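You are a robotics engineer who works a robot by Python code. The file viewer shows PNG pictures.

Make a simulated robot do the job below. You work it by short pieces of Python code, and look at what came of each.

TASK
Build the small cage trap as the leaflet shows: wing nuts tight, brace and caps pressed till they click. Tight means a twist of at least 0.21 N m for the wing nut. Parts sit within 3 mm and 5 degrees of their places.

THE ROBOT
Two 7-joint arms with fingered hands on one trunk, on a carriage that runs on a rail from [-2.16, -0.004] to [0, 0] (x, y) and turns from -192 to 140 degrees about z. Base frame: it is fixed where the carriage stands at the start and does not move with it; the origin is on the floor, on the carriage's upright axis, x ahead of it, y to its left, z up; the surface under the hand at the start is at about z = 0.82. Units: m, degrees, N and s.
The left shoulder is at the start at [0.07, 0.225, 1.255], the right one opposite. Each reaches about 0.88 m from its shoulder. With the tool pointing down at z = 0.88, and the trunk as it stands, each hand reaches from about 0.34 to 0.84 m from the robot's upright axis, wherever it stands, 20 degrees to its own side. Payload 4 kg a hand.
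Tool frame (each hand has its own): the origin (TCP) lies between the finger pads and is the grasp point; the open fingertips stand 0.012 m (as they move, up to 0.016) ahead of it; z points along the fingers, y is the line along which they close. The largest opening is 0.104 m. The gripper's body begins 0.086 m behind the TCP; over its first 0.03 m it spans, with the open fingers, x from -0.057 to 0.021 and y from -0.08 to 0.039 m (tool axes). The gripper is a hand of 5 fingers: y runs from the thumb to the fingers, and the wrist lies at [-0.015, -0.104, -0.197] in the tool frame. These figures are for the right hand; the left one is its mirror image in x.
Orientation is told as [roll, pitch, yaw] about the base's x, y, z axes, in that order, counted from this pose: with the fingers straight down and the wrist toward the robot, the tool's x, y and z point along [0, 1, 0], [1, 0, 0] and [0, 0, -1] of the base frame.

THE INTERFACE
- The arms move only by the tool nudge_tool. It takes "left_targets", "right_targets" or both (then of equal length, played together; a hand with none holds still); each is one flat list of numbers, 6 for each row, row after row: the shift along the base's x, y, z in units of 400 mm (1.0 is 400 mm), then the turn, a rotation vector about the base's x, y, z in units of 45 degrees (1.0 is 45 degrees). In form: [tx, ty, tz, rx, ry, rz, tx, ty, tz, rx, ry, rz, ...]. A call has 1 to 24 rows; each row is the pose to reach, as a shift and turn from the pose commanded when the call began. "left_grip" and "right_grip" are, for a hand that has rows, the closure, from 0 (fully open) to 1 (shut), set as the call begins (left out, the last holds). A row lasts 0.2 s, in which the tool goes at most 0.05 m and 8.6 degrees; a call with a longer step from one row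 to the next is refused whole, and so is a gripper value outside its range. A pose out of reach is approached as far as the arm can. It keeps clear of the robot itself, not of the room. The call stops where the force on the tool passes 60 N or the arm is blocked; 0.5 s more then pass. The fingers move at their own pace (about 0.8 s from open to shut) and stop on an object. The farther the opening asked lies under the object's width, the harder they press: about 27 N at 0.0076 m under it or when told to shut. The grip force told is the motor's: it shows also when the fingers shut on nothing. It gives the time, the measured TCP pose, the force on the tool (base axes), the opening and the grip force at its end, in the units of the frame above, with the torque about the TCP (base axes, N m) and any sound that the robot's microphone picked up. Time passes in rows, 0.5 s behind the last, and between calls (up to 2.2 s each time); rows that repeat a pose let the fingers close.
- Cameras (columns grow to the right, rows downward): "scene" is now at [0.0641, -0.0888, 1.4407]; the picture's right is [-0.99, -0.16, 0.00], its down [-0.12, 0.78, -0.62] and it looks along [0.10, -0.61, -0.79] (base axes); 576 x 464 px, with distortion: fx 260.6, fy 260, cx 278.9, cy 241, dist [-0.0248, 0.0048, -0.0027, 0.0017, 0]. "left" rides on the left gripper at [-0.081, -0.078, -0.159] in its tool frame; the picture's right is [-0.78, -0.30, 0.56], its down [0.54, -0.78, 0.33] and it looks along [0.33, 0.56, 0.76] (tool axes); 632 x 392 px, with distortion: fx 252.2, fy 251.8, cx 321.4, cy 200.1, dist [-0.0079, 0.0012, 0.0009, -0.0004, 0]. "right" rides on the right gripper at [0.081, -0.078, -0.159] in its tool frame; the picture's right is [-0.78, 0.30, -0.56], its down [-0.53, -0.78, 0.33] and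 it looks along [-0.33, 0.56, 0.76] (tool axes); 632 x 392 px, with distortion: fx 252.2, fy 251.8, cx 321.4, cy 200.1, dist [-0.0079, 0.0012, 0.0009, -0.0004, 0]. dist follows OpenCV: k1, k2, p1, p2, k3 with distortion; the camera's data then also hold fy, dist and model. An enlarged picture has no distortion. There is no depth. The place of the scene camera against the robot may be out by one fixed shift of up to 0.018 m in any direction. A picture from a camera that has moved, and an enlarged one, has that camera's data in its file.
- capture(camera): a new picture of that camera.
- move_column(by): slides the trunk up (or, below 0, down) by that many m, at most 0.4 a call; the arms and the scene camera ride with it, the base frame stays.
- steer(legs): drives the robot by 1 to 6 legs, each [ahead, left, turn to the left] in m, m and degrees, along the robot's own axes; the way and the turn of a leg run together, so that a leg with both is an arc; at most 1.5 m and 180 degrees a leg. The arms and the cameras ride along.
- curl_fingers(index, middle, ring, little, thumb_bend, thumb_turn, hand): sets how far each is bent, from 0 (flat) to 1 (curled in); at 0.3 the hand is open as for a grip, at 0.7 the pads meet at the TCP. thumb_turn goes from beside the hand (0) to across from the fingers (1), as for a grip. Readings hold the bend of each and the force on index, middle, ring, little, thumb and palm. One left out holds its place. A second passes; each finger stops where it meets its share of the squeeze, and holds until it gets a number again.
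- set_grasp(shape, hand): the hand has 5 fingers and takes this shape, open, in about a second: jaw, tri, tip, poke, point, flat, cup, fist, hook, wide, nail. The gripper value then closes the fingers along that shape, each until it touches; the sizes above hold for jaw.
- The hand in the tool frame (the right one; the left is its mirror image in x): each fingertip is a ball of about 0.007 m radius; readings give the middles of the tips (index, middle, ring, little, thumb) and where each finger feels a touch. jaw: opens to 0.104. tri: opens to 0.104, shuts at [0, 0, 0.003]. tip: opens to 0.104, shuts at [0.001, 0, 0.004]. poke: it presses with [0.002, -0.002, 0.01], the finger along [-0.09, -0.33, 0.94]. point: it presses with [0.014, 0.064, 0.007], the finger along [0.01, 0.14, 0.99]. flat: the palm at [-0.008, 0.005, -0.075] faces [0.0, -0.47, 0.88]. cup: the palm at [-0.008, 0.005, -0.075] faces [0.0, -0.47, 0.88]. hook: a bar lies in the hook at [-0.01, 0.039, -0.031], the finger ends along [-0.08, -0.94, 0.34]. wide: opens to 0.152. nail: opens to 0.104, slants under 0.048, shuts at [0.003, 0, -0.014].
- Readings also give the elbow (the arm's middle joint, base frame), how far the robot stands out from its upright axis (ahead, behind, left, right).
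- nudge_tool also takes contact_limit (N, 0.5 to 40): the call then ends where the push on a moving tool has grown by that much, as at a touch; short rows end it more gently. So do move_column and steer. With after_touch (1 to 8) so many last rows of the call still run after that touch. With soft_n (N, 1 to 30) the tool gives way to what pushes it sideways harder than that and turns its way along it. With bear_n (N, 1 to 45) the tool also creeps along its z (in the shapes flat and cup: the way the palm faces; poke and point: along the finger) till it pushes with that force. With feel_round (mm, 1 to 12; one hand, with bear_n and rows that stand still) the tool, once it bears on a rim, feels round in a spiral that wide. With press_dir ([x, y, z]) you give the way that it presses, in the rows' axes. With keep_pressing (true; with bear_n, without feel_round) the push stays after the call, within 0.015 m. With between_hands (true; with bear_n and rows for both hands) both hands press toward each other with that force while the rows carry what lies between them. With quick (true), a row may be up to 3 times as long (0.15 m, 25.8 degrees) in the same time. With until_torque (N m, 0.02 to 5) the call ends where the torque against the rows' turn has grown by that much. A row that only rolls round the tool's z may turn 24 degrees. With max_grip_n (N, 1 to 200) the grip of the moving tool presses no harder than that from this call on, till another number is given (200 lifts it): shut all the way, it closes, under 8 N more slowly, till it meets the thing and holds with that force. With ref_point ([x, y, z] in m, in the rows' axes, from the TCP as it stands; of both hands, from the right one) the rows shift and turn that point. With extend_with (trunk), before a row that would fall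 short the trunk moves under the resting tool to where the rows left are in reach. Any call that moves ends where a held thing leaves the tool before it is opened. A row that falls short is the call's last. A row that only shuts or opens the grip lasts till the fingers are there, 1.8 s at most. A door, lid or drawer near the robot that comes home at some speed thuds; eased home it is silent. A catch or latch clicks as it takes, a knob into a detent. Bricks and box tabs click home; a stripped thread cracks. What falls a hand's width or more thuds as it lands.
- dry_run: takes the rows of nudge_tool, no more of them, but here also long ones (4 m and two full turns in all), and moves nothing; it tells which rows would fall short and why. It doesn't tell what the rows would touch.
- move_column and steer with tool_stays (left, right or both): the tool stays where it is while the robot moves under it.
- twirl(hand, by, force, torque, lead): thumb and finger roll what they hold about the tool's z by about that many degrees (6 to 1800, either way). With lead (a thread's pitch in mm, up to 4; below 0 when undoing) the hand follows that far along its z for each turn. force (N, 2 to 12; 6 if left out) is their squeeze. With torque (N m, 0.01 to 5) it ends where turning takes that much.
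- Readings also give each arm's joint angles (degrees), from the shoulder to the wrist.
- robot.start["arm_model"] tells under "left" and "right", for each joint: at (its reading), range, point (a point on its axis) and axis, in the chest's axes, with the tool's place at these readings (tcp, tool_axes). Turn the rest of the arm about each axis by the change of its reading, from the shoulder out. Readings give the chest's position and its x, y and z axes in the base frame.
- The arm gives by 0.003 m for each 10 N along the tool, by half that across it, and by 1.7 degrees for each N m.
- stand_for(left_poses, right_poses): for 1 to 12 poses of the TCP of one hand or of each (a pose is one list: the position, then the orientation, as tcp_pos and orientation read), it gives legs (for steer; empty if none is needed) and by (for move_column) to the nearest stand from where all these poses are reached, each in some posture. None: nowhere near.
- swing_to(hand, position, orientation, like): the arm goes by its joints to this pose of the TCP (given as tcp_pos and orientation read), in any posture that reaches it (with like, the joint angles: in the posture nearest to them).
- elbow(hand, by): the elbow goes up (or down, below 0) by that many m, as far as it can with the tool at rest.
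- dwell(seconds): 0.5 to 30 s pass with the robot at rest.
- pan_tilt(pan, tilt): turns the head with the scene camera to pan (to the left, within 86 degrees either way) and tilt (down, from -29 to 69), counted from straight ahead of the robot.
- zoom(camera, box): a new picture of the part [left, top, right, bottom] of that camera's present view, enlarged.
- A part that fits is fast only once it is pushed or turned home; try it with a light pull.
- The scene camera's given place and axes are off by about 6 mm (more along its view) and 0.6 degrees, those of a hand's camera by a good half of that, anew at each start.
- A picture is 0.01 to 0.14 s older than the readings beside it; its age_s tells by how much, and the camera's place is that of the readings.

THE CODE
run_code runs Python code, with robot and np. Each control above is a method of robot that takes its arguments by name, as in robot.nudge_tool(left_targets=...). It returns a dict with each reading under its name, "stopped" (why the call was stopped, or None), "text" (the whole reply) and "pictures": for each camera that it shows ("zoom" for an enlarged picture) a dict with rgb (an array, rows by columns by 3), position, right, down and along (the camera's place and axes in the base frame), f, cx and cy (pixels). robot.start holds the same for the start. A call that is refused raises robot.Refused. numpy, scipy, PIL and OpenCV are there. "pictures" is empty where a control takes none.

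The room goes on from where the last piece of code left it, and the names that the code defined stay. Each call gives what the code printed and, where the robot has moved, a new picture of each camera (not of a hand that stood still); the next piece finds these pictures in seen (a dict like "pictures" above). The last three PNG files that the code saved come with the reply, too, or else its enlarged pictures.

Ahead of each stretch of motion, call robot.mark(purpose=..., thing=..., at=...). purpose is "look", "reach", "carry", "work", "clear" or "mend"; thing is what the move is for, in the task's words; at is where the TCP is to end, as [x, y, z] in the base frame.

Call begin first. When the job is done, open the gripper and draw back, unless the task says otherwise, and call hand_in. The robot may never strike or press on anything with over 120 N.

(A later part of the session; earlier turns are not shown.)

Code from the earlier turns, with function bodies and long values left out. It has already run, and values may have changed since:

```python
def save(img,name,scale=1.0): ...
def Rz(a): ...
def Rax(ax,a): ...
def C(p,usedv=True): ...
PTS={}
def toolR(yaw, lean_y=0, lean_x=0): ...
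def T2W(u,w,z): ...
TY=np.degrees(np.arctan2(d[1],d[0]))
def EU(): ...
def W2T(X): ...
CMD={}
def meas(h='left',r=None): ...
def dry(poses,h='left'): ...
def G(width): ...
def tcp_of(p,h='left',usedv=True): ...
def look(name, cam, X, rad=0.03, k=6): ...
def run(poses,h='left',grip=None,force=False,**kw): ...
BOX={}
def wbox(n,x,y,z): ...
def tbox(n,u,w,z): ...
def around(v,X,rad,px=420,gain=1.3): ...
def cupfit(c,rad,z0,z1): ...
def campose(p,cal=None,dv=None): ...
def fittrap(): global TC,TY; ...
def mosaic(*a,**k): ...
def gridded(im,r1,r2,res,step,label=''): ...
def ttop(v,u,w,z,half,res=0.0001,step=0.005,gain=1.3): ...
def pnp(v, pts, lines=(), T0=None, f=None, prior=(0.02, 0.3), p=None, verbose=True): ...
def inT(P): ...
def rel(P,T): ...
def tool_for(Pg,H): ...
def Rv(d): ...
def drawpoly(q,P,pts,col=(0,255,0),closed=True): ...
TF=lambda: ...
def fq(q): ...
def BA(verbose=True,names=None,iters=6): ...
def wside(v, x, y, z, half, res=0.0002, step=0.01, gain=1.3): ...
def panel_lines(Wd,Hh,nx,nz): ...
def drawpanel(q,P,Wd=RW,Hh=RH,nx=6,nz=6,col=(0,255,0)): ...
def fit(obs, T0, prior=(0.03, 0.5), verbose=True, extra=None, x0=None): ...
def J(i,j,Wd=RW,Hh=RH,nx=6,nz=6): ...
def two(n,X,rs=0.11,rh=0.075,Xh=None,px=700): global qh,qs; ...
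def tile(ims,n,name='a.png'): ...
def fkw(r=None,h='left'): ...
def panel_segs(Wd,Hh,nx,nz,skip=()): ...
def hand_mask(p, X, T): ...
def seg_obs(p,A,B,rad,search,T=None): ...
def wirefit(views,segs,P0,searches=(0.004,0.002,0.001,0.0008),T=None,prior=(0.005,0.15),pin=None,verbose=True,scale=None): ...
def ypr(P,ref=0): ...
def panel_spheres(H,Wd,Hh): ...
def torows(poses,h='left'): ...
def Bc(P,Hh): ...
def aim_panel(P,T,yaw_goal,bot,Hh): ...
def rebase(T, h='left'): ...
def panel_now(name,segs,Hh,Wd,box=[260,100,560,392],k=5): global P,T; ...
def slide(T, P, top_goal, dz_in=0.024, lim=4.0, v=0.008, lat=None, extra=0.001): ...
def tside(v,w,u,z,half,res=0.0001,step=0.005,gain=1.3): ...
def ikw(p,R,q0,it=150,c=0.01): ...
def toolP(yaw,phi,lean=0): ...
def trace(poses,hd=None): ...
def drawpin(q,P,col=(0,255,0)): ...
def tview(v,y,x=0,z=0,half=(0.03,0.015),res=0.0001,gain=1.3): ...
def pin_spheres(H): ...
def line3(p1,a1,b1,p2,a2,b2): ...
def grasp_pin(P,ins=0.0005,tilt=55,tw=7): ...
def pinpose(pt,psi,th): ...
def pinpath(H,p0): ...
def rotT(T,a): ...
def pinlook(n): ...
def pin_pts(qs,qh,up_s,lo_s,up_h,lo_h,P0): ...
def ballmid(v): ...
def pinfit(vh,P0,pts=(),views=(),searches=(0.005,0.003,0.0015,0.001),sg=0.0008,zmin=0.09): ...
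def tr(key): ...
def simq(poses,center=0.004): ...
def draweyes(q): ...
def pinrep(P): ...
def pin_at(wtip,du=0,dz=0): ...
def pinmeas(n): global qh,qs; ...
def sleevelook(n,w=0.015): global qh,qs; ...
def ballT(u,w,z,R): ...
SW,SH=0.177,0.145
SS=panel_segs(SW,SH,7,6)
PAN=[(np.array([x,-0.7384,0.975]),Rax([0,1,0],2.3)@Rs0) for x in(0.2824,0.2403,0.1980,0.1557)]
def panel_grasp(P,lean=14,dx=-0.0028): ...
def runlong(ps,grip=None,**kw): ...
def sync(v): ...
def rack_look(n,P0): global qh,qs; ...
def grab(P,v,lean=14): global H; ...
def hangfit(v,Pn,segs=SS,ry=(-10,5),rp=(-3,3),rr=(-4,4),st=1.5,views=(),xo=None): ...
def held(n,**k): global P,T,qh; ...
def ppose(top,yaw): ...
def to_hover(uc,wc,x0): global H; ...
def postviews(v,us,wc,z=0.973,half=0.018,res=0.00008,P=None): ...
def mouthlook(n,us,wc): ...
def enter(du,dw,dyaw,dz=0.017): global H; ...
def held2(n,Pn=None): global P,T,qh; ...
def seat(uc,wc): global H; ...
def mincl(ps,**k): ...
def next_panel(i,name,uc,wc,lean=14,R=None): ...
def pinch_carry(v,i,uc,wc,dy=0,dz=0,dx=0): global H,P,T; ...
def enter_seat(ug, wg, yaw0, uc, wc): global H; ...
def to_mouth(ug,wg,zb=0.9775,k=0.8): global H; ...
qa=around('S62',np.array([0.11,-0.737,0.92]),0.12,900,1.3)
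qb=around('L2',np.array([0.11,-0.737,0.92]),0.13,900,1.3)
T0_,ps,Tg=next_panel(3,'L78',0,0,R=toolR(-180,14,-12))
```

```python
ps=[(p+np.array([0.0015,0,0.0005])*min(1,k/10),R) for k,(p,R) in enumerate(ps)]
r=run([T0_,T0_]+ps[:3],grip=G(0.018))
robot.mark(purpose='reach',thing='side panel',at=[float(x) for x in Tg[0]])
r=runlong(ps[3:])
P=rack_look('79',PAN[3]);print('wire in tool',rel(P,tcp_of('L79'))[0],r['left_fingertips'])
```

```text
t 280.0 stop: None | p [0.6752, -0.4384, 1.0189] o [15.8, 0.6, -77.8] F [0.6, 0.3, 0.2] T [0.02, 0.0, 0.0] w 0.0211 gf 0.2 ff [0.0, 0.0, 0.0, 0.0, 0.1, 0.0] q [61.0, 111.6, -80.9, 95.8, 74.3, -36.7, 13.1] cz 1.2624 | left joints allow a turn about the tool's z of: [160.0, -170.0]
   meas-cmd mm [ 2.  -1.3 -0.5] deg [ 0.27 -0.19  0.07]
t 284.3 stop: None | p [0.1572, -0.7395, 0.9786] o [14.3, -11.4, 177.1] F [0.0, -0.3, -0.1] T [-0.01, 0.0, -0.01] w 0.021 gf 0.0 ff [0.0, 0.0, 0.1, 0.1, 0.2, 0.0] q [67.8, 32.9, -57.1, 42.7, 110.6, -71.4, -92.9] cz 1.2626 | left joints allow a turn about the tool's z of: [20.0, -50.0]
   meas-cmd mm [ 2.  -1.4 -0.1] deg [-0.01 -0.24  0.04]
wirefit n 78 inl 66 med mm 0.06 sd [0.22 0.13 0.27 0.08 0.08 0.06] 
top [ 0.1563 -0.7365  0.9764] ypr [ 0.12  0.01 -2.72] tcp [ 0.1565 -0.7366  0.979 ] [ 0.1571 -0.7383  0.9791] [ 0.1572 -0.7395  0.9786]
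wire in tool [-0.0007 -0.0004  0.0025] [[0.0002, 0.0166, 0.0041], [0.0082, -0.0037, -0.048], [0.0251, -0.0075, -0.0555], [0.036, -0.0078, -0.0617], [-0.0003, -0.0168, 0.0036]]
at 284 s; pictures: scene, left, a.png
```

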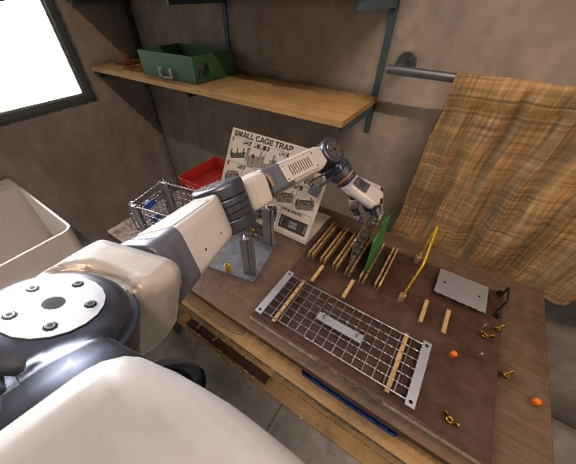

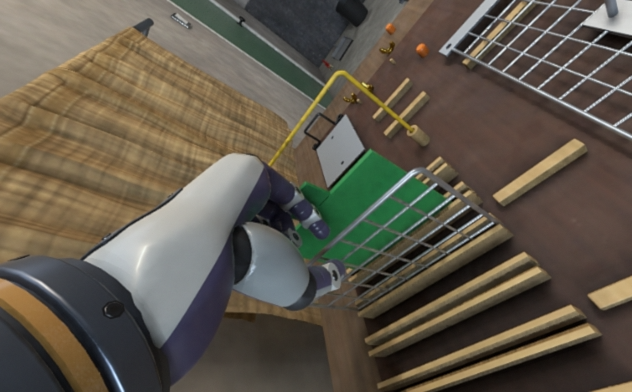

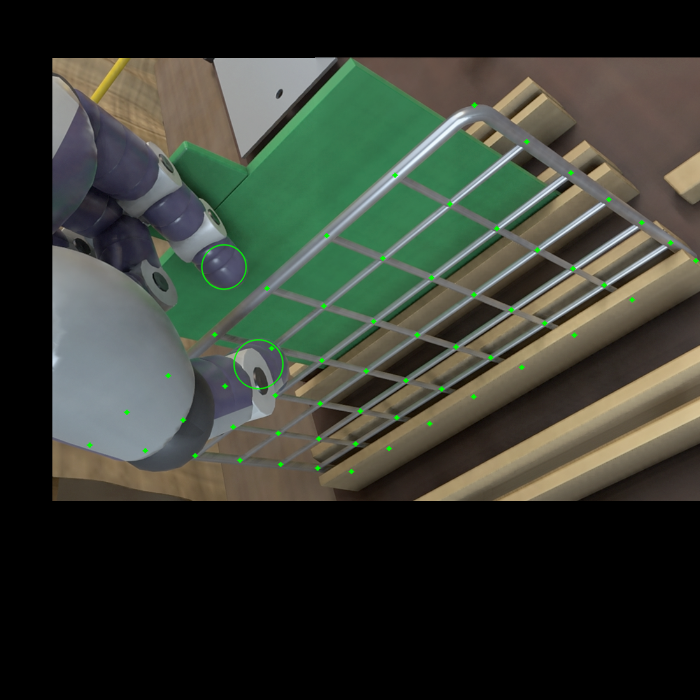

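```python
r=pinch_carry('L79',3,-0.0975,0.072,dz=0.0004,dx=-0.0025)
held('80',ry=(-9,6))
look('L80w','left',[T2W(0.0,0.072,0.98),T2W(-0.2,0.072,0.97)],0.025,6);tile(postviews('L80w',(-0.008,-0.185),0.072),2,'b.png')
```

```text
clear mm: [(5.3, 'studFN', 'part', 20), (20.0, 'postFN', 'part', 20), (20.0, 'postMN', 'part', 20), (26.2, 'side2', 'part', 20), (27.9, 'doortab', 'itip', 0)] | rows 21 ik err 0.0000 q_end [ 61. 114. -59. 127.  58. -57.  46.]
t 285.8 stop: None | p [0.1535, -0.7383, 0.9786] o [14.3, -11.3, 177.1] F [0.2, -0.3, -0.3] T [-0.02, 0.01, 0.02] w 0.0016 gf 6.5 ff [4.5, 0.0, 0.0, 0.0, 4.5, 0.0] q [68.3, 33.4, -59.5, 43.5, 112.4, -70.3, -92.7] cz 1.2617 | left joints allow a turn about the tool's z of: [20.0, -50.0]
   meas-cmd mm [-0.5 -1.7 -0.8] deg [-0.02 -0.34  0.04]
[[0.0002, 0.0065, 0.0049], [0.0085, -0.0038, -0.0506], [0.025, -0.0065, -0.0582], [0.0362, -0.0081, -0.0642], [-0.0004, -0.0064, 0.0026]]
t 291.1 stop: None | p [0.4963, -0.4712, 1.1452] o [14.6, -11.2, -78.6] F [-0.2, 0.4, -1.1] T [0.0, 0.01, 0.01] w 0.001 gf 5.9 ff [5.5, 0.1, 0.1, 0.0, 5.6, 0.1] q [68.4, 112.1, -63.5, 126.8, 57.5, -61.0, 43.2] cz 1.2619 | left joints allow a turn about the tool's z of: [130.0, -60.0]
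   meas-cmd mm [-1.  -1.6  0.1] deg [ 0.49 -0.2   0.02]
[[0.0002, 0.0065, 0.0049], [0.0071, -0.0033, -0.0578], [0.0242, -0.0051, -0.0663], [0.0367, -0.0058, -0.0707], [-0.0004, -0.0064, 0.0026]]
wirefit n 76 inl 66 med mm 0.09 sd [0.21 0.19 0.31 0.06 0.09 0.06] 
top [ -97.5   71.3 1144.8] ypr [-3.13 -0.69 -0.48] in tool [0.0007 0.0002 0.0021] corners [array([  -7.4,   65.1, 1000.9]), array([-184.2,   74.8,  998.7])]
at 291 s; pictures: scene, left, a.png, b.png
```

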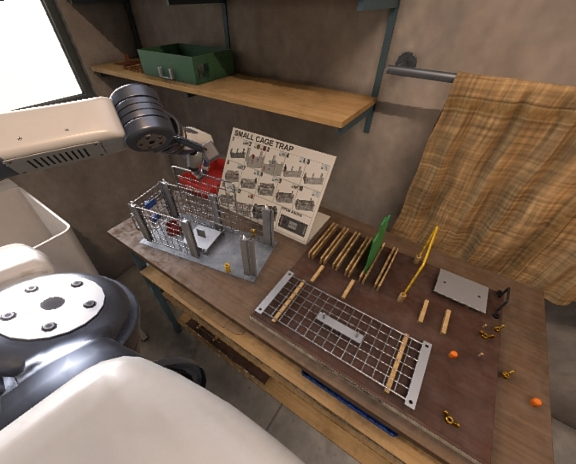

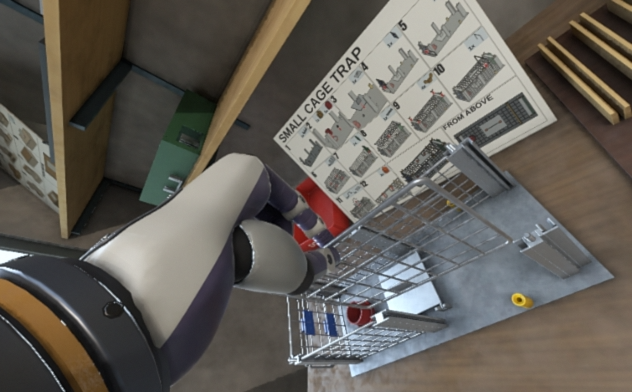

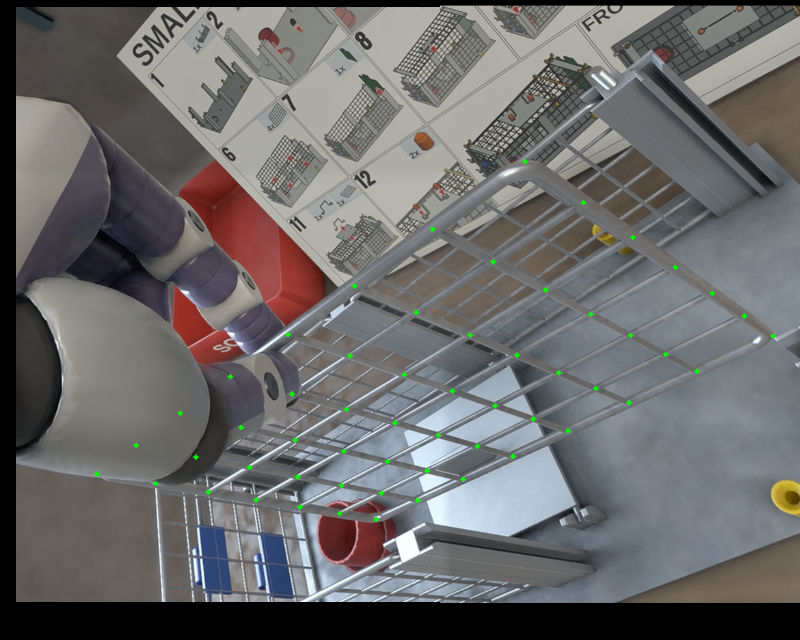

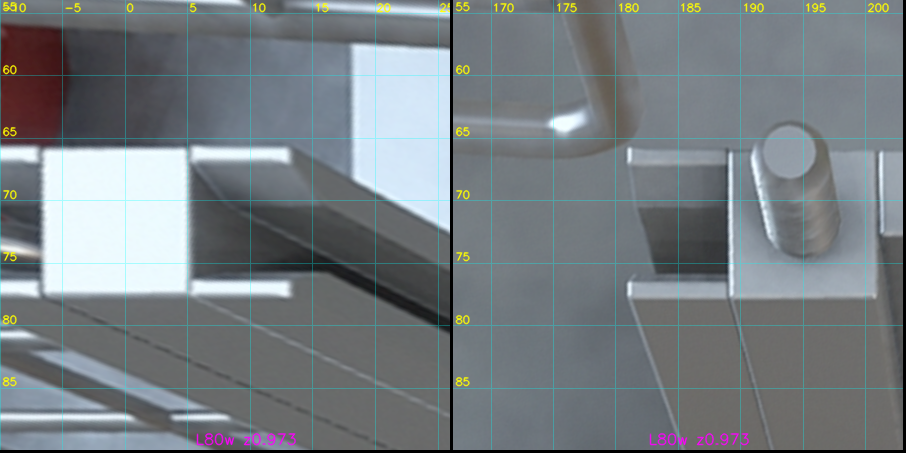

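```python
r=to_mouth(-0.0971,0.0718,k=0.6)
mouthlook('81',(-0.008,-0.185),0.072)
```

```text
residual [-0.9212 -1.6898  0.7173]
t 292.4 stop: None | p [0.4964, -0.4715, 1.1235] o [14.0, -11.0, -75.6] F [0.0, -0.5, -1.5] T [-0.04, -0.01, 0.0] w 0.001 gf 5.6 ff [5.5, 0.1, 0.1, 0.0, 5.6, 0.0] q [67.1, 111.2, -66.4, 127.4, 52.9, -61.0, 49.3] cz 1.2619 | left joints allow a turn about the tool's z of: [140.0, -60.0]
   meas-cmd mm [ 0.1 -2.5 -0.8] deg [ 0.36 -0.02 -0.12]
wirefit n 64 inl 59 med mm 0.04 sd [0.2  0.18 0.31 0.07 0.1  0.06] 
top [ -96.1   70.8 1121.9] ypr [-0.34 -0.28 -0.24] in tool [0.0006 0.0002 0.0023] corners [array([ -6.9,  69.6, 977.3]), array([-183.9,   70.7,  976.5])]
at 292 s; pictures: scene, left, a.png
```

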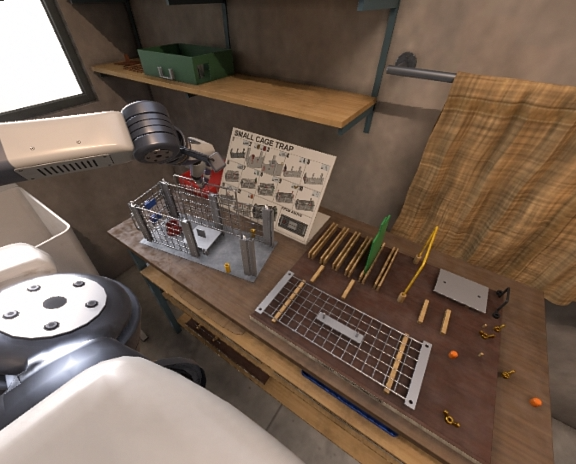

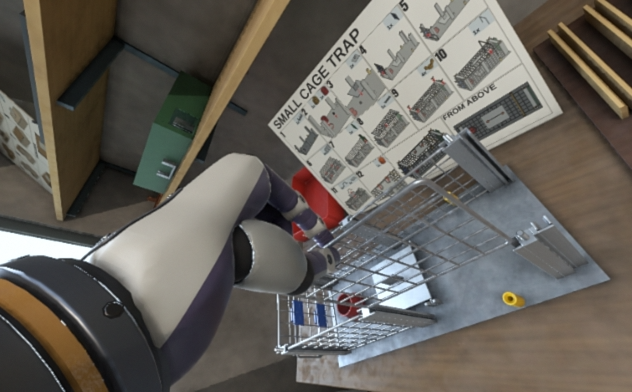

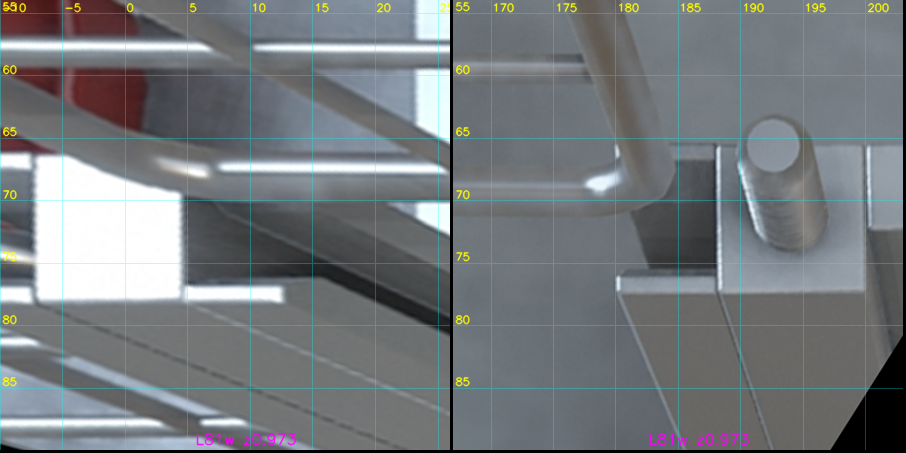

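```python
r=enter_seat(-0.09635,0.0718,0.2,0,0);held2('82')
look('L82d','left',[T2W(-0.21,0.072,0.98),T2W(-0.21,-0.072,0.97),T2W(-0.21,0.072,0.82),T2W(-0.21,-0.072,0.82)],0.02,6)
tile([ttop('L81w',-0.207,0.066,0.973,0.018,0.00008),ttop('L72w',-0.207,-0.066,0.973,0.018,0.00008),ttop('L82d',-0.207,0.066,0.973,0.018,0.00008),ttop('L82d',-0.207,-0.066,0.973,0.018,0.00008)],4,'b.png')
```

```text
t 294.9 stop: stopped in row 9 (left hand): the force on the tool changed by as much as was asked; the commanded pose now lies on the row's line, as far along as the tool got | p [0.4969, -0.4682, 1.0973] o [13.9, -10.9, -74.9] F [1.3, 0.4, 0.5] T [0.02, 0.0, 0.0] w 0.0 gf 5.9 ff [0.0, 0.0, 0.0, 0.1, 0.0, 0.1] q [65.4, 111.0, -70.4, 128.1, 47.5, -58.6, 54.3] cz 1.2619 | left joints allow a turn about the tool's z of: [140.0, -60.0] / stopped in row 9 (left hand): the force on the tool changed by as much as was asked; the commanded pose now lies on the row's line, as far along as the tool got
[[-0.0016, 0.0045, 0.0031], [0.0071, -0.0033, -0.0578], [0.0246, -0.0035, -0.0657], [0.0367, -0.0058, -0.0707], [0.0011, -0.0034, 0.0004]]
wirefit n 70 inl 39 med mm 0.23 sd [0.32 0.36 0.49 0.12 0.11 0.08] 
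top [ -93.5   68.3 1104.5] ypr [1.09 0.58 0.67] in tool [ 0.006   0.0065 -0.0062] corners [array([ -6.5,  71.7, 958.6]), array([-183.5,   68.3,  960.4])] dz fk [-1.2 -0.1  0.2]
at 295 s; pictures: scene, left, a.png, b.png
```

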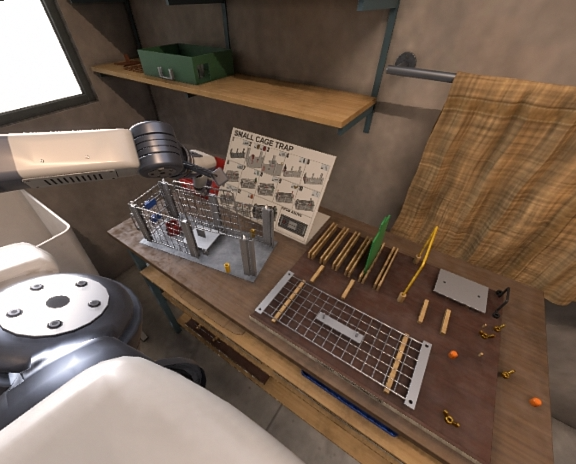

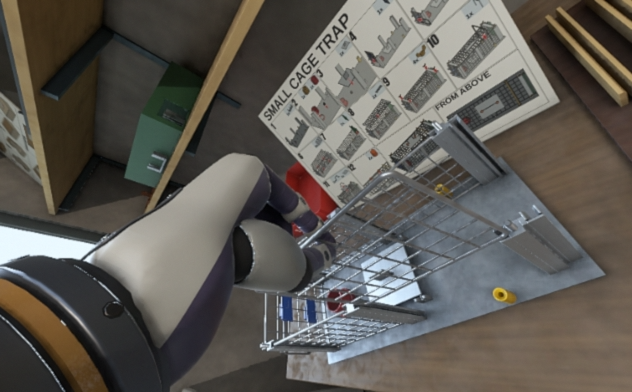

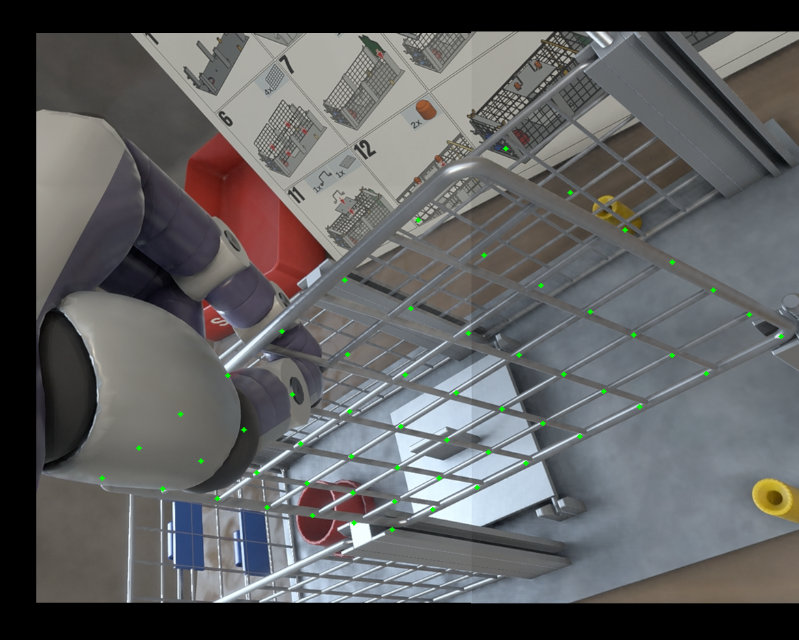

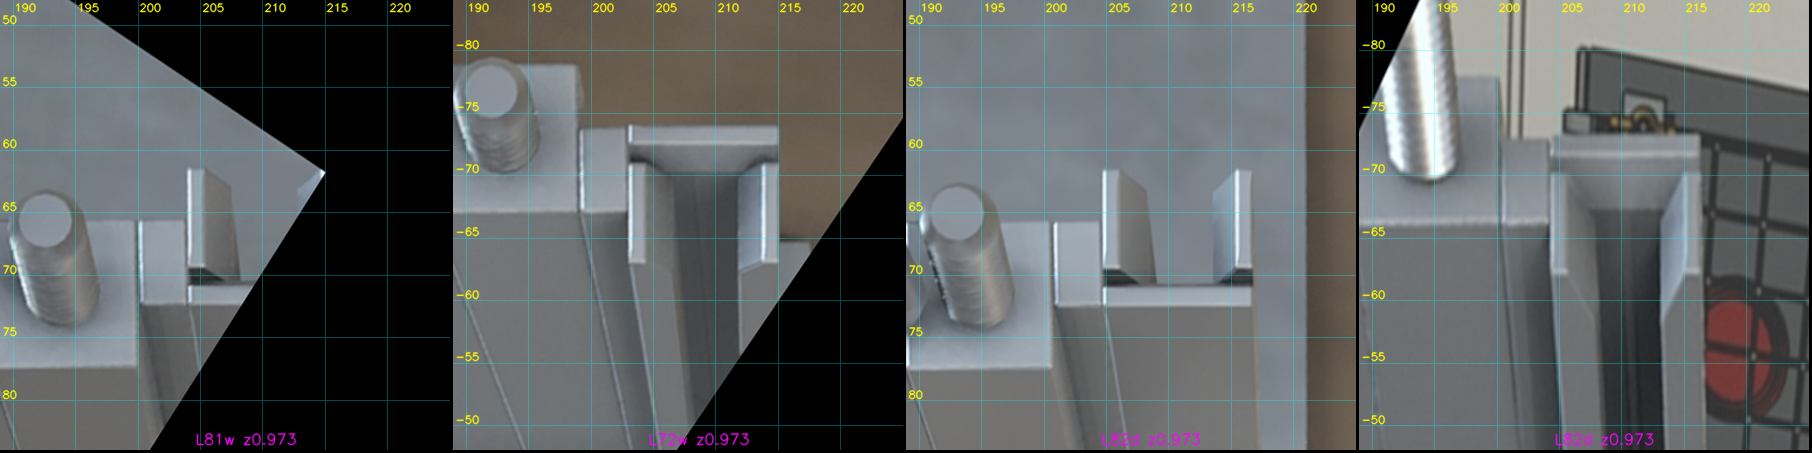

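```python
def fitfree(views,P0,T,dzs=(0,),dps=(0,),drs=(0,)):
    best=None
    for dz in dzs:
      for dp in dps:
        for dr in drs:
          b=P0[0]+P0[1]@[0,0,-SH];R=P0[1]@Rax([0,1,0],dp)@Rax([1,0,0],dr)
          try:Pf=wirefit(views,SS,(b+[0,0,dz]+R@[0,0,SH],R),T=T,searches=(0.002,0.0015,0.001,0.0008),prior=(0.003,0.05),verbose=False)
          except Exception:continue
          s=0
          for v in views:
            p=C(v)
            for a,b_,rad in SS:
                ob=seg_obs(p,Pf[0]+Pf[1]@a,Pf[0]+Pf[1]@b_,rad,0.0003,T)
                if ob:s+=min(max(ob[2],0),0.25)
          if best is None or s>best[0]:best=(s,Pf)
    P=wirefit(views,SS,best[1],T=T,searches=(0.001,0.0008),prior=(0.003,0.05))
    print('top',np.round(np.array(W2T(P[0]))*1000,1),'ypr',ypr(P,TY),'in tool',rel(P,T)[0],'corners',[np.round(np.array(W2T(P[0]+P[1]@np.array([s*SW/2,0,-SH])))*1000,1) for s in(1,-1)]);return P
look('S83','scene',[T2W(0,0.072,0.97),T2W(-0.195,0.072,0.97),T2W(0,0.072,1.12),T2W(-0.195,0.072,1.12)],0.02,6)
look('L83','left',[T2W(0,0.072,0.97),T2W(-0.195,0.072,0.97),T2W(-0.1,0.072,1.12),T2W(-0.18,0.072,1.12)],0.02,6)
T=tcp_of('L83');P=fitfree(['L83','S83'],(T2W(-0.096,0.072,1.12),Rz(TY)),T,dzs=(-0.006,-0.002,0.002),dps=(-2,0,2),drs=(-1.5,0,1.5))
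ims=[around(v,T2W(u,0.072,0.975),0.018,420,1.5)['rgb'] for v in('L83','S83') for u in(-0.008,-0.186)]
q=around('L83',P[0]-[0,0,0.06],0.13,840,1.3);drawpanel(q,P,SW,SH,7,6)
tile(ims,2,'a.png');save(q['rgb'],'b.png')
```

```text
wirefit n 150 inl 105 med mm 0.15 sd [0.17 0.14 0.17 0.06 0.07 0.05] 
top [ -90.2   72.2 1109.9] ypr [-0.64  4.51 -0.02] in tool [ 0.0109  0.0039 -0.0111] corners [array([-13.4,  71.3, 958.4]), array([-189.8,   73.3,  972.3])]
at 295 s; pictures: a.png, b.png
```

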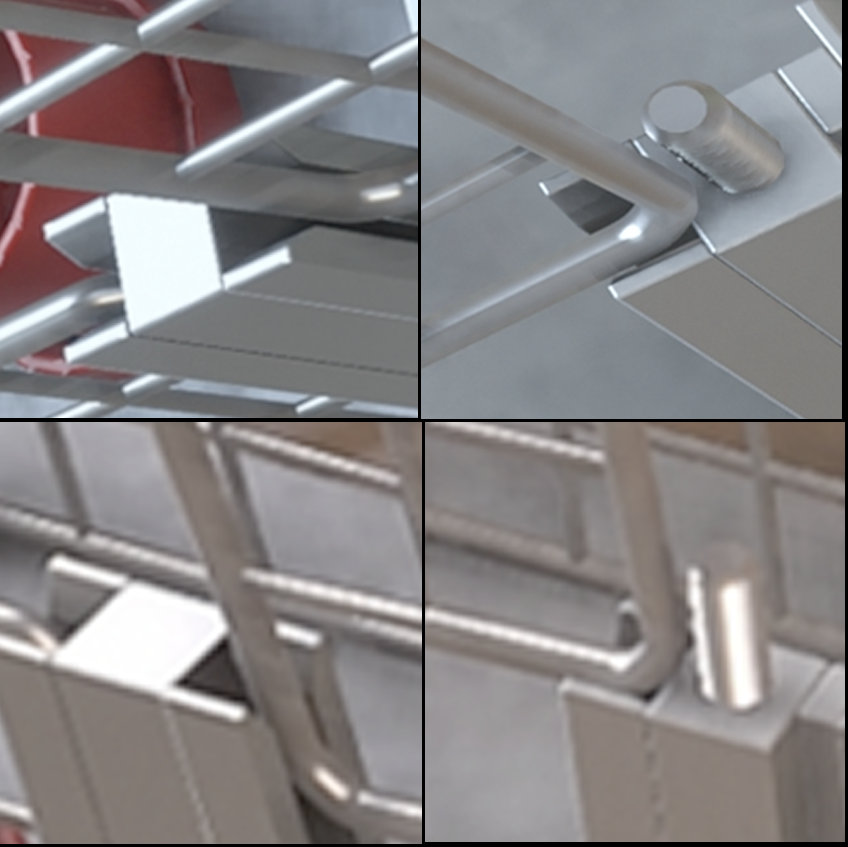

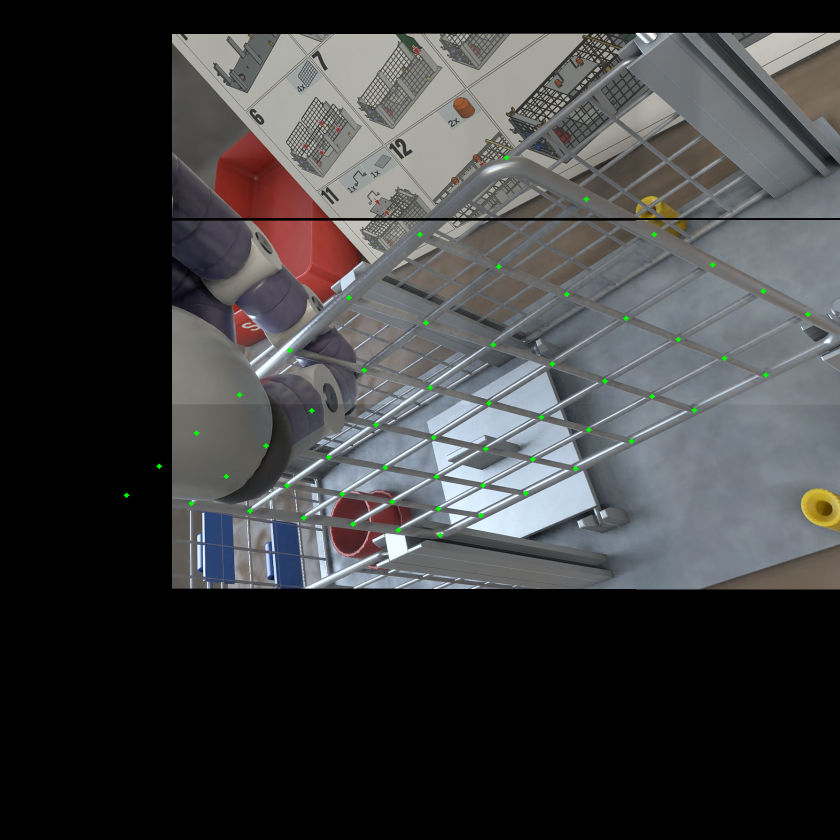

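```python
VB=np.array([-0.001,0.0006,-0.0054])
CMD['left']=((T[0]*2+fkw()[0]+meas()[0])/4,meas()[1]);R=CMD['left'][1]
print('V now',np.array(W2T(T[0]+T[1]@VB))*1000)
def Vat(u,w,z):return T2W(u,w,z)-R@VB,R
robot.mark(purpose='mend',thing='side panel',at=[float(x) for x in Vat(-0.105,0.072,0.970)[0]])
v0=np.array(W2T(T[0]+T[1]@VB))
ps=[Vat(v0[0],0.0732,1.106),Vat(v0[0]+0.001,0.0724,1.110),Vat(-0.096,0.0722,1.1115),Vat(-0.093,0.0722,1.1115),Vat(-0.0905,0.0722,1.111),Vat(-0.0895,0.0722,1.1095)]
r=run(ps);print(r['left_fingertips'])
def both(n,P0,**k):
    global T,P
    z=CMD['left'][0][2]
    look('S'+n,'scene',[T2W(0,0.072,z-0.16),T2W(-0.195,0.072,z-0.16),T2W(0,0.072,z),T2W(-0.195,0.072,z)],0.02,6)
    look('L'+n,'left',[T2W(0,0.072,0.97),T2W(-0.195,0.072,0.97),T2W(-0.1,0.072,z),T2W(-0.18,0.072,z),T2W(-0.1,0.072,z-0.15)],0.02,6)
    T=tcp_of('L'+n);P=fitfree(['L'+n,'S'+n],P0,T,**k);print('V now',np.array(W2T(T[0]+T[1]@VB))*1000,'V in panel',P[1].T@(T[0]+T[1]@VB-P[0])*1000)
    ims=[around(v,T2W(u,0.072,0.972),0.02,380,1.5)['rgb'] for v in('L'+n,'S'+n) for u in(-0.008,-0.186)]
    q=around('S'+n,P[0]-[0,0,0.07],0.12,760,1.3);drawpanel(q,P,SW,SH,7,6)
    tile(ims,2,'a.png');save(q['rgb'],'b.png')
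both('84',(T2W(-0.082,0.072,1.109),Rz(TY)@Rax([0,1,0],6)),dzs=(-0.003,0,0.003),dps=(-1.5,0,1.5))
```

```text
V now [-100.4247   73.2883 1101.0056]
t 296.6 stop: None | p [0.5074, -0.4682, 1.1055] o [13.9, -10.8, -74.9] F [-0.6, -0.1, -0.7] T [-0.01, -0.02, -0.01] w 0.0 gf 4.7 ff [0.1, 0.0, 0.0, 0.0, 1.7, 0.0] q [65.5, 112.1, -69.3, 126.7, 49.9, -57.5, 51.5] cz 1.2619 | left joints allow a turn about the tool's z of: [140.0, -60.0]
   meas-cmd mm [-0.1  0.1  1. ] deg [0.1  0.03 0.  ]
[[-0.001, 0.0045, 0.0025], [0.007, -0.0036, -0.0543], [0.0252, -0.006, -0.0614], [0.0368, -0.0072, -0.0674], [0.0002, -0.0042, 0.0021]]
wirefit n 160 inl 62 med mm 0.43 sd [0.25 0.2  0.2  0.07 0.09 0.09] 
top [ -84.1   72.  1111.4] ypr [-0.98  4.36 -0.32] in tool [ 0.0047  0.0009 -0.0054] corners [array([ -6.9,  69.9, 960.1]), array([-183.4,   72.9,  973.5])]
V now [ -89.6719   71.7942 1110.0035] V in panel [-5.4268 -0.3159 -1.7971]
at 297 s; pictures: scene, left, a.png, b.png
```

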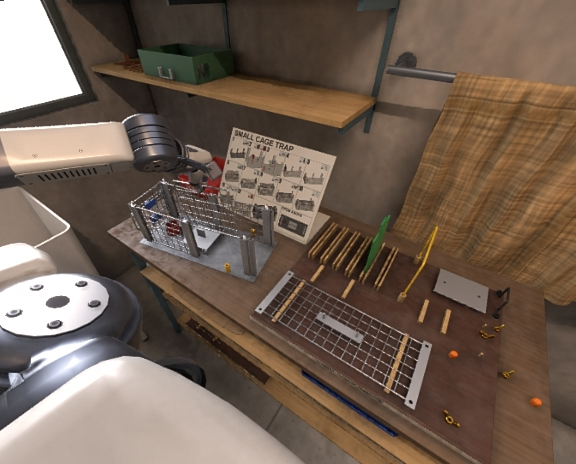

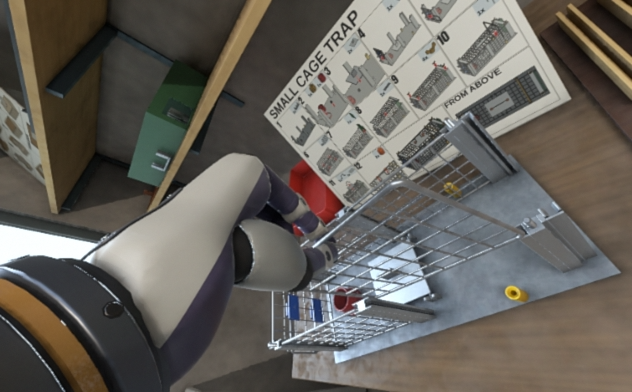

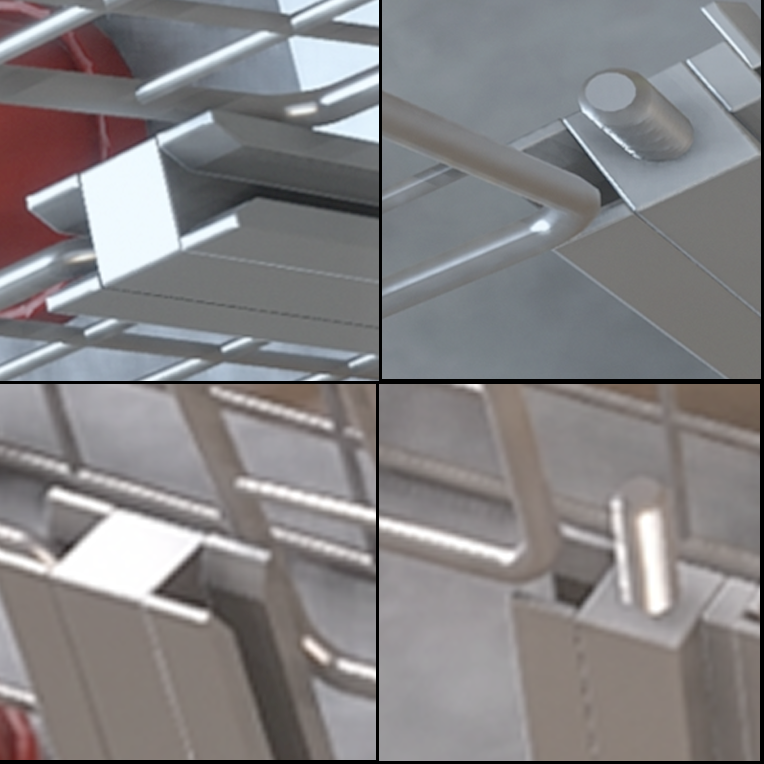

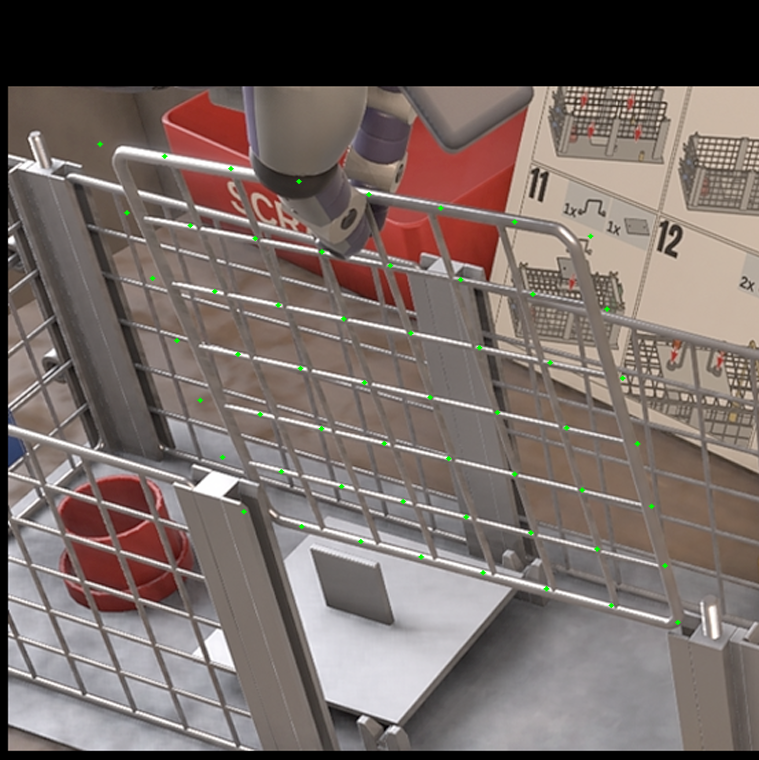

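```python
def fitfree(views,P0,T,dzs=(0,),dps=(0,),drs=(0,),dys=(0,),dus=(0,)):
    out=[];ps_=[C(v) for v in views]
    def score(Pf,se):
        s=0
        for p in ps_:
            for a,b_,rad in SS[::1 if se<0.0005 else 2]:
                ob=seg_obs(p,Pf[0]+Pf[1]@a,Pf[0]+Pf[1]@b_,rad,se,None)
                if ob:s+=min(max(ob[2],0),0.25)
        return s
    for dz in dzs:
     for du in dus:
      for dp in dps:
        for dr in drs:
         for dy in dys:
          Pf=(P0[0]+[0,0,dz]+du*EU(),Rz(dy)@P0[1]@Rax([0,1,0],dp)@Rax([1,0,0],dr));out.append((score(Pf,0.001),len(out),Pf))
    out.sort(reverse=True);best=None
    for _,_,Pf in out[:5]:
        try:Pf=wirefit(views,SS,Pf,T=T,searches=(0.002,0.0015,0.001,0.0008),prior=(0.003,0.05),verbose=False)
        except Exception:continue
        s=score(Pf,0.0003)
        if best is None or s>best[0]:best=(s,Pf)
    P=wirefit(views,SS,best[1],T=T,searches=(0.001,0.0008),prior=(0.003,0.05))
    print('top',np.round(np.array(W2T(P[0]))*1000,1),'ypr',ypr(P,TY),'in tool',rel(P,T)[0],'corners',[np.round(np.array(W2T(P[0]+P[1]@np.array([s*SW/2,0,-SH])))*1000,1) for s in(1,-1)]);return P
P=fitfree(['L84','S84'],(T2W(-0.083,0.072,1.110),Rz(TY)@Rax([0,1,0],4.5)),T,dps=(-1.5,0,1.5),drs=(-1.5,0,1.5),dys=(-9,-7.5,-6,-4.5,-3),dus=(-0.002,0,0.002))
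print('V in panel',P[1].T@(T[0]+T[1]@VB-P[0])*1000)
q=around('S84',P[0]-[0,0,0.07],0.12,760,1.3);drawpanel(q,P,SW,SH,7,6);q2=around('L84',P[0]-[0,0,0.07],0.12,760,1.3);drawpanel(q2,P,SW,SH,7,6);tile([q['rgb'],q2['rgb']],2,'a.png')
```

```text
wirefit n 161 inl 118 med mm 0.14 sd [0.16 0.14 0.14 0.05 0.06 0.04] 
top [ -80.9   70.3 1109.6] ypr [-4.31  7.24 -0.7 ] in tool [ 0.0072  0.0025 -0.0026] corners [array([-11.7,  63.3, 954.6]), array([-186.8,   76.5,  976.9])]
V in panel [-8.8446  0.833  -0.7079]
at 297 s; pictures: a.png
```

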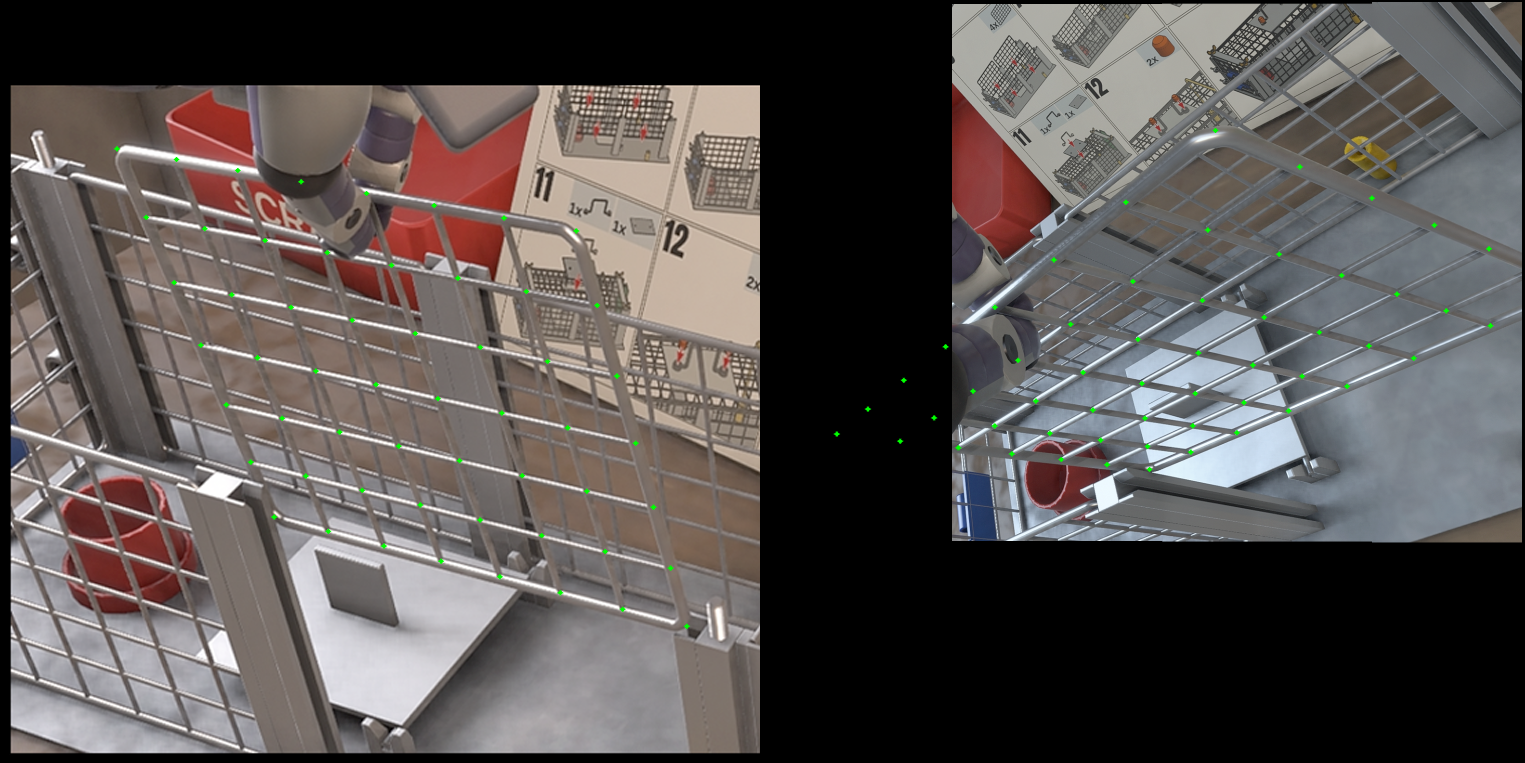

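```python
vp=np.array(W2T(T[0]+T[1]@VB));CMD['left']=((T[0]*2+fkw()[0]+meas()[0])/4,CMD['left'][1]);R0=CMD['left'][1]
def Vat(u,w,z,R_=None):
    R_=R if R_ is None else R_;return T2W(u,w,z)-R_@VB,R_
R=Rz(3.5)@R0
ps=[Vat(vp[0],vp[1],1.116,R0),Vat(vp[0],vp[1],1.125,R0),Vat(vp[0],vp[1],1.132,R0),Vat(vp[0]+0.001,vp[1]+0.0005,1.135,Rz(1.7)@R0),Vat(vp[0]+0.002,0.073,1.135),Vat(vp[0]+0.002,0.073,1.135)]
r=run(ps);print(r['left_fingertips'])
both('85',(T2W(-0.079,0.0715,1.1346),Rz(TY)@Rax([0,1,0],7.2)),dps=(-1,0,1),drs=(-1.5,0,1.5),dys=(-4.5,-3,-1.5,0,1.5,3,4.5,6))
```

```text
t 298.1 stop: None | p [0.5086, -0.4684, 1.1292] o [13.8, -10.9, -71.5] F [-0.6, 0.3, -0.7] T [0.02, 0.02, 0.02] w 0.0 gf 5.8 ff [0.1, 0.0, 0.0, 0.0, 0.0, 0.0] q [65.9, 111.4, -64.5, 126.6, 52.9, -63.6, 51.6] cz 1.2619 | left joints allow a turn about the tool's z of: [130.0, -60.0]
   meas-cmd mm [-0.5 -1.4 -0.8] deg [-0.03  0.09 -0.12]
[[-0.0016, 0.003, 0.0033], [0.0083, -0.0025, -0.0597], [0.0265, -0.0044, -0.0648], [0.0374, -0.0061, -0.0703], [0.001, -0.0028, 0.0021]]
wirefit n 162 inl 122 med mm 0.12 sd [0.14 0.11 0.13 0.05 0.06 0.04] 
top [ -80.3   71.6 1135.6] ypr [-6.24  6.37  0.06] in tool [ 0.0067  0.003  -0.0044] corners [array([ -8.9,  63.9, 981.6]), array([-183.7,   83.1, 1001.3])]
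V now [ -88.2486   72.8392 1134.2849] V in panel [-7.8055  0.3817 -2.1538]
at 298 s; pictures: scene, left, a.png, b.png
```

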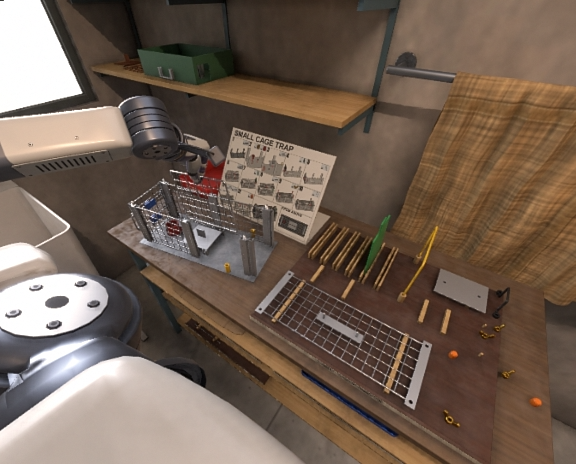

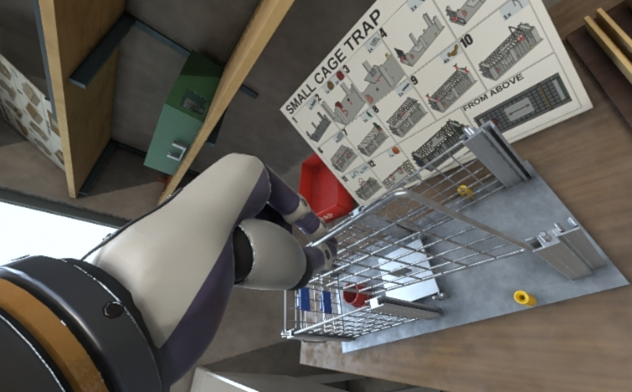

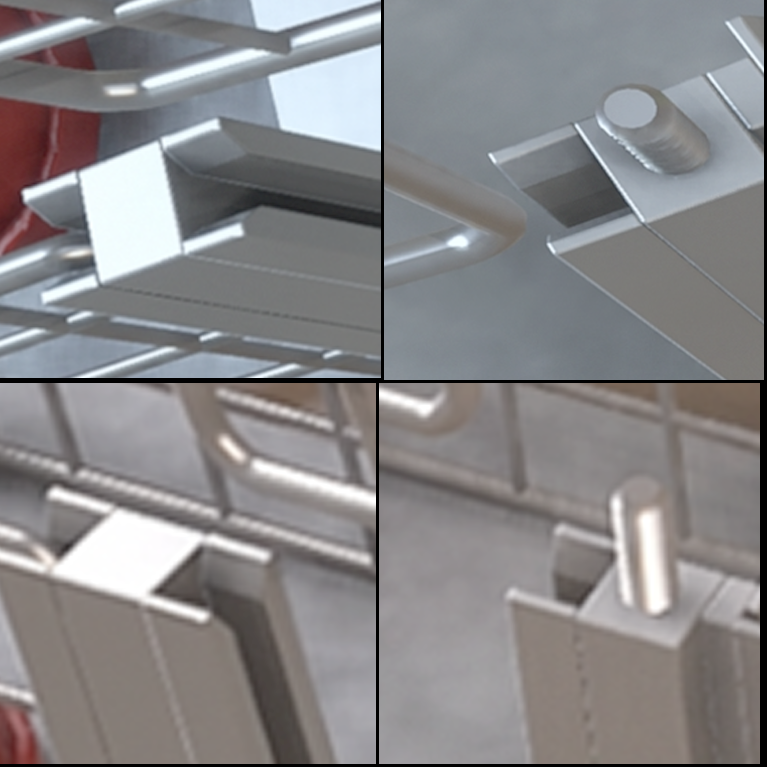

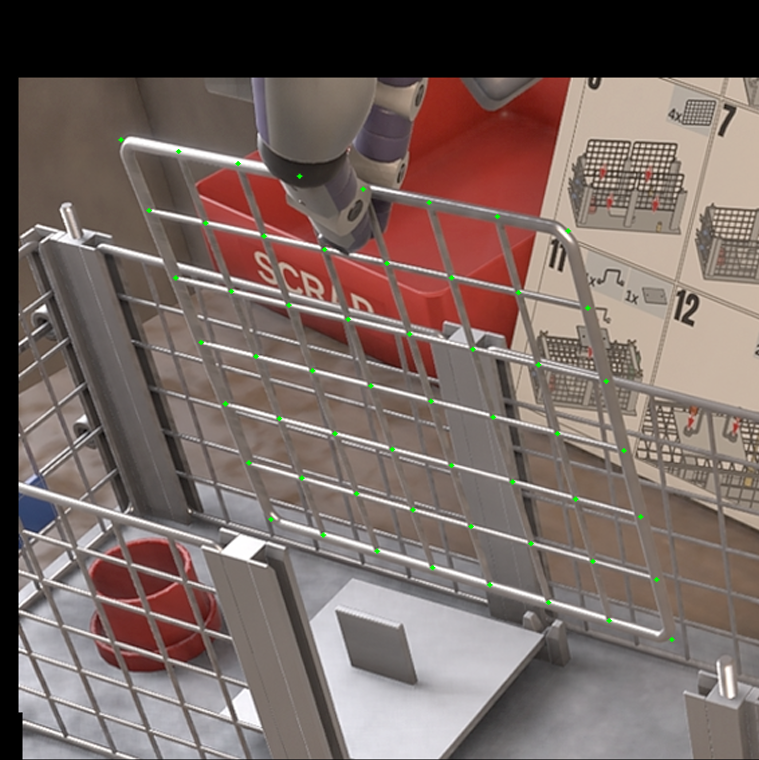

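```python
both('86',P,dps=(-1,0,1),drs=(-1.5,0,1.5),dys=(-3,-1.5,0,1.5,3,4.5))
```

```text
wirefit n 162 inl 123 med mm 0.12 sd [0.14 0.11 0.13 0.05 0.06 0.04] 
top [ -80.3   71.6 1135.6] ypr [-6.24  6.42  0.07] in tool [ 0.0068  0.003  -0.0044] corners [array([ -9. ,  63.9, 981.6]), array([-183.8,   83.1, 1001.4])]
V now [ -88.2486   72.8392 1134.2849] V in panel [-7.8536  0.3968 -2.2358]
at 298 s; pictures: a.png, b.png
```

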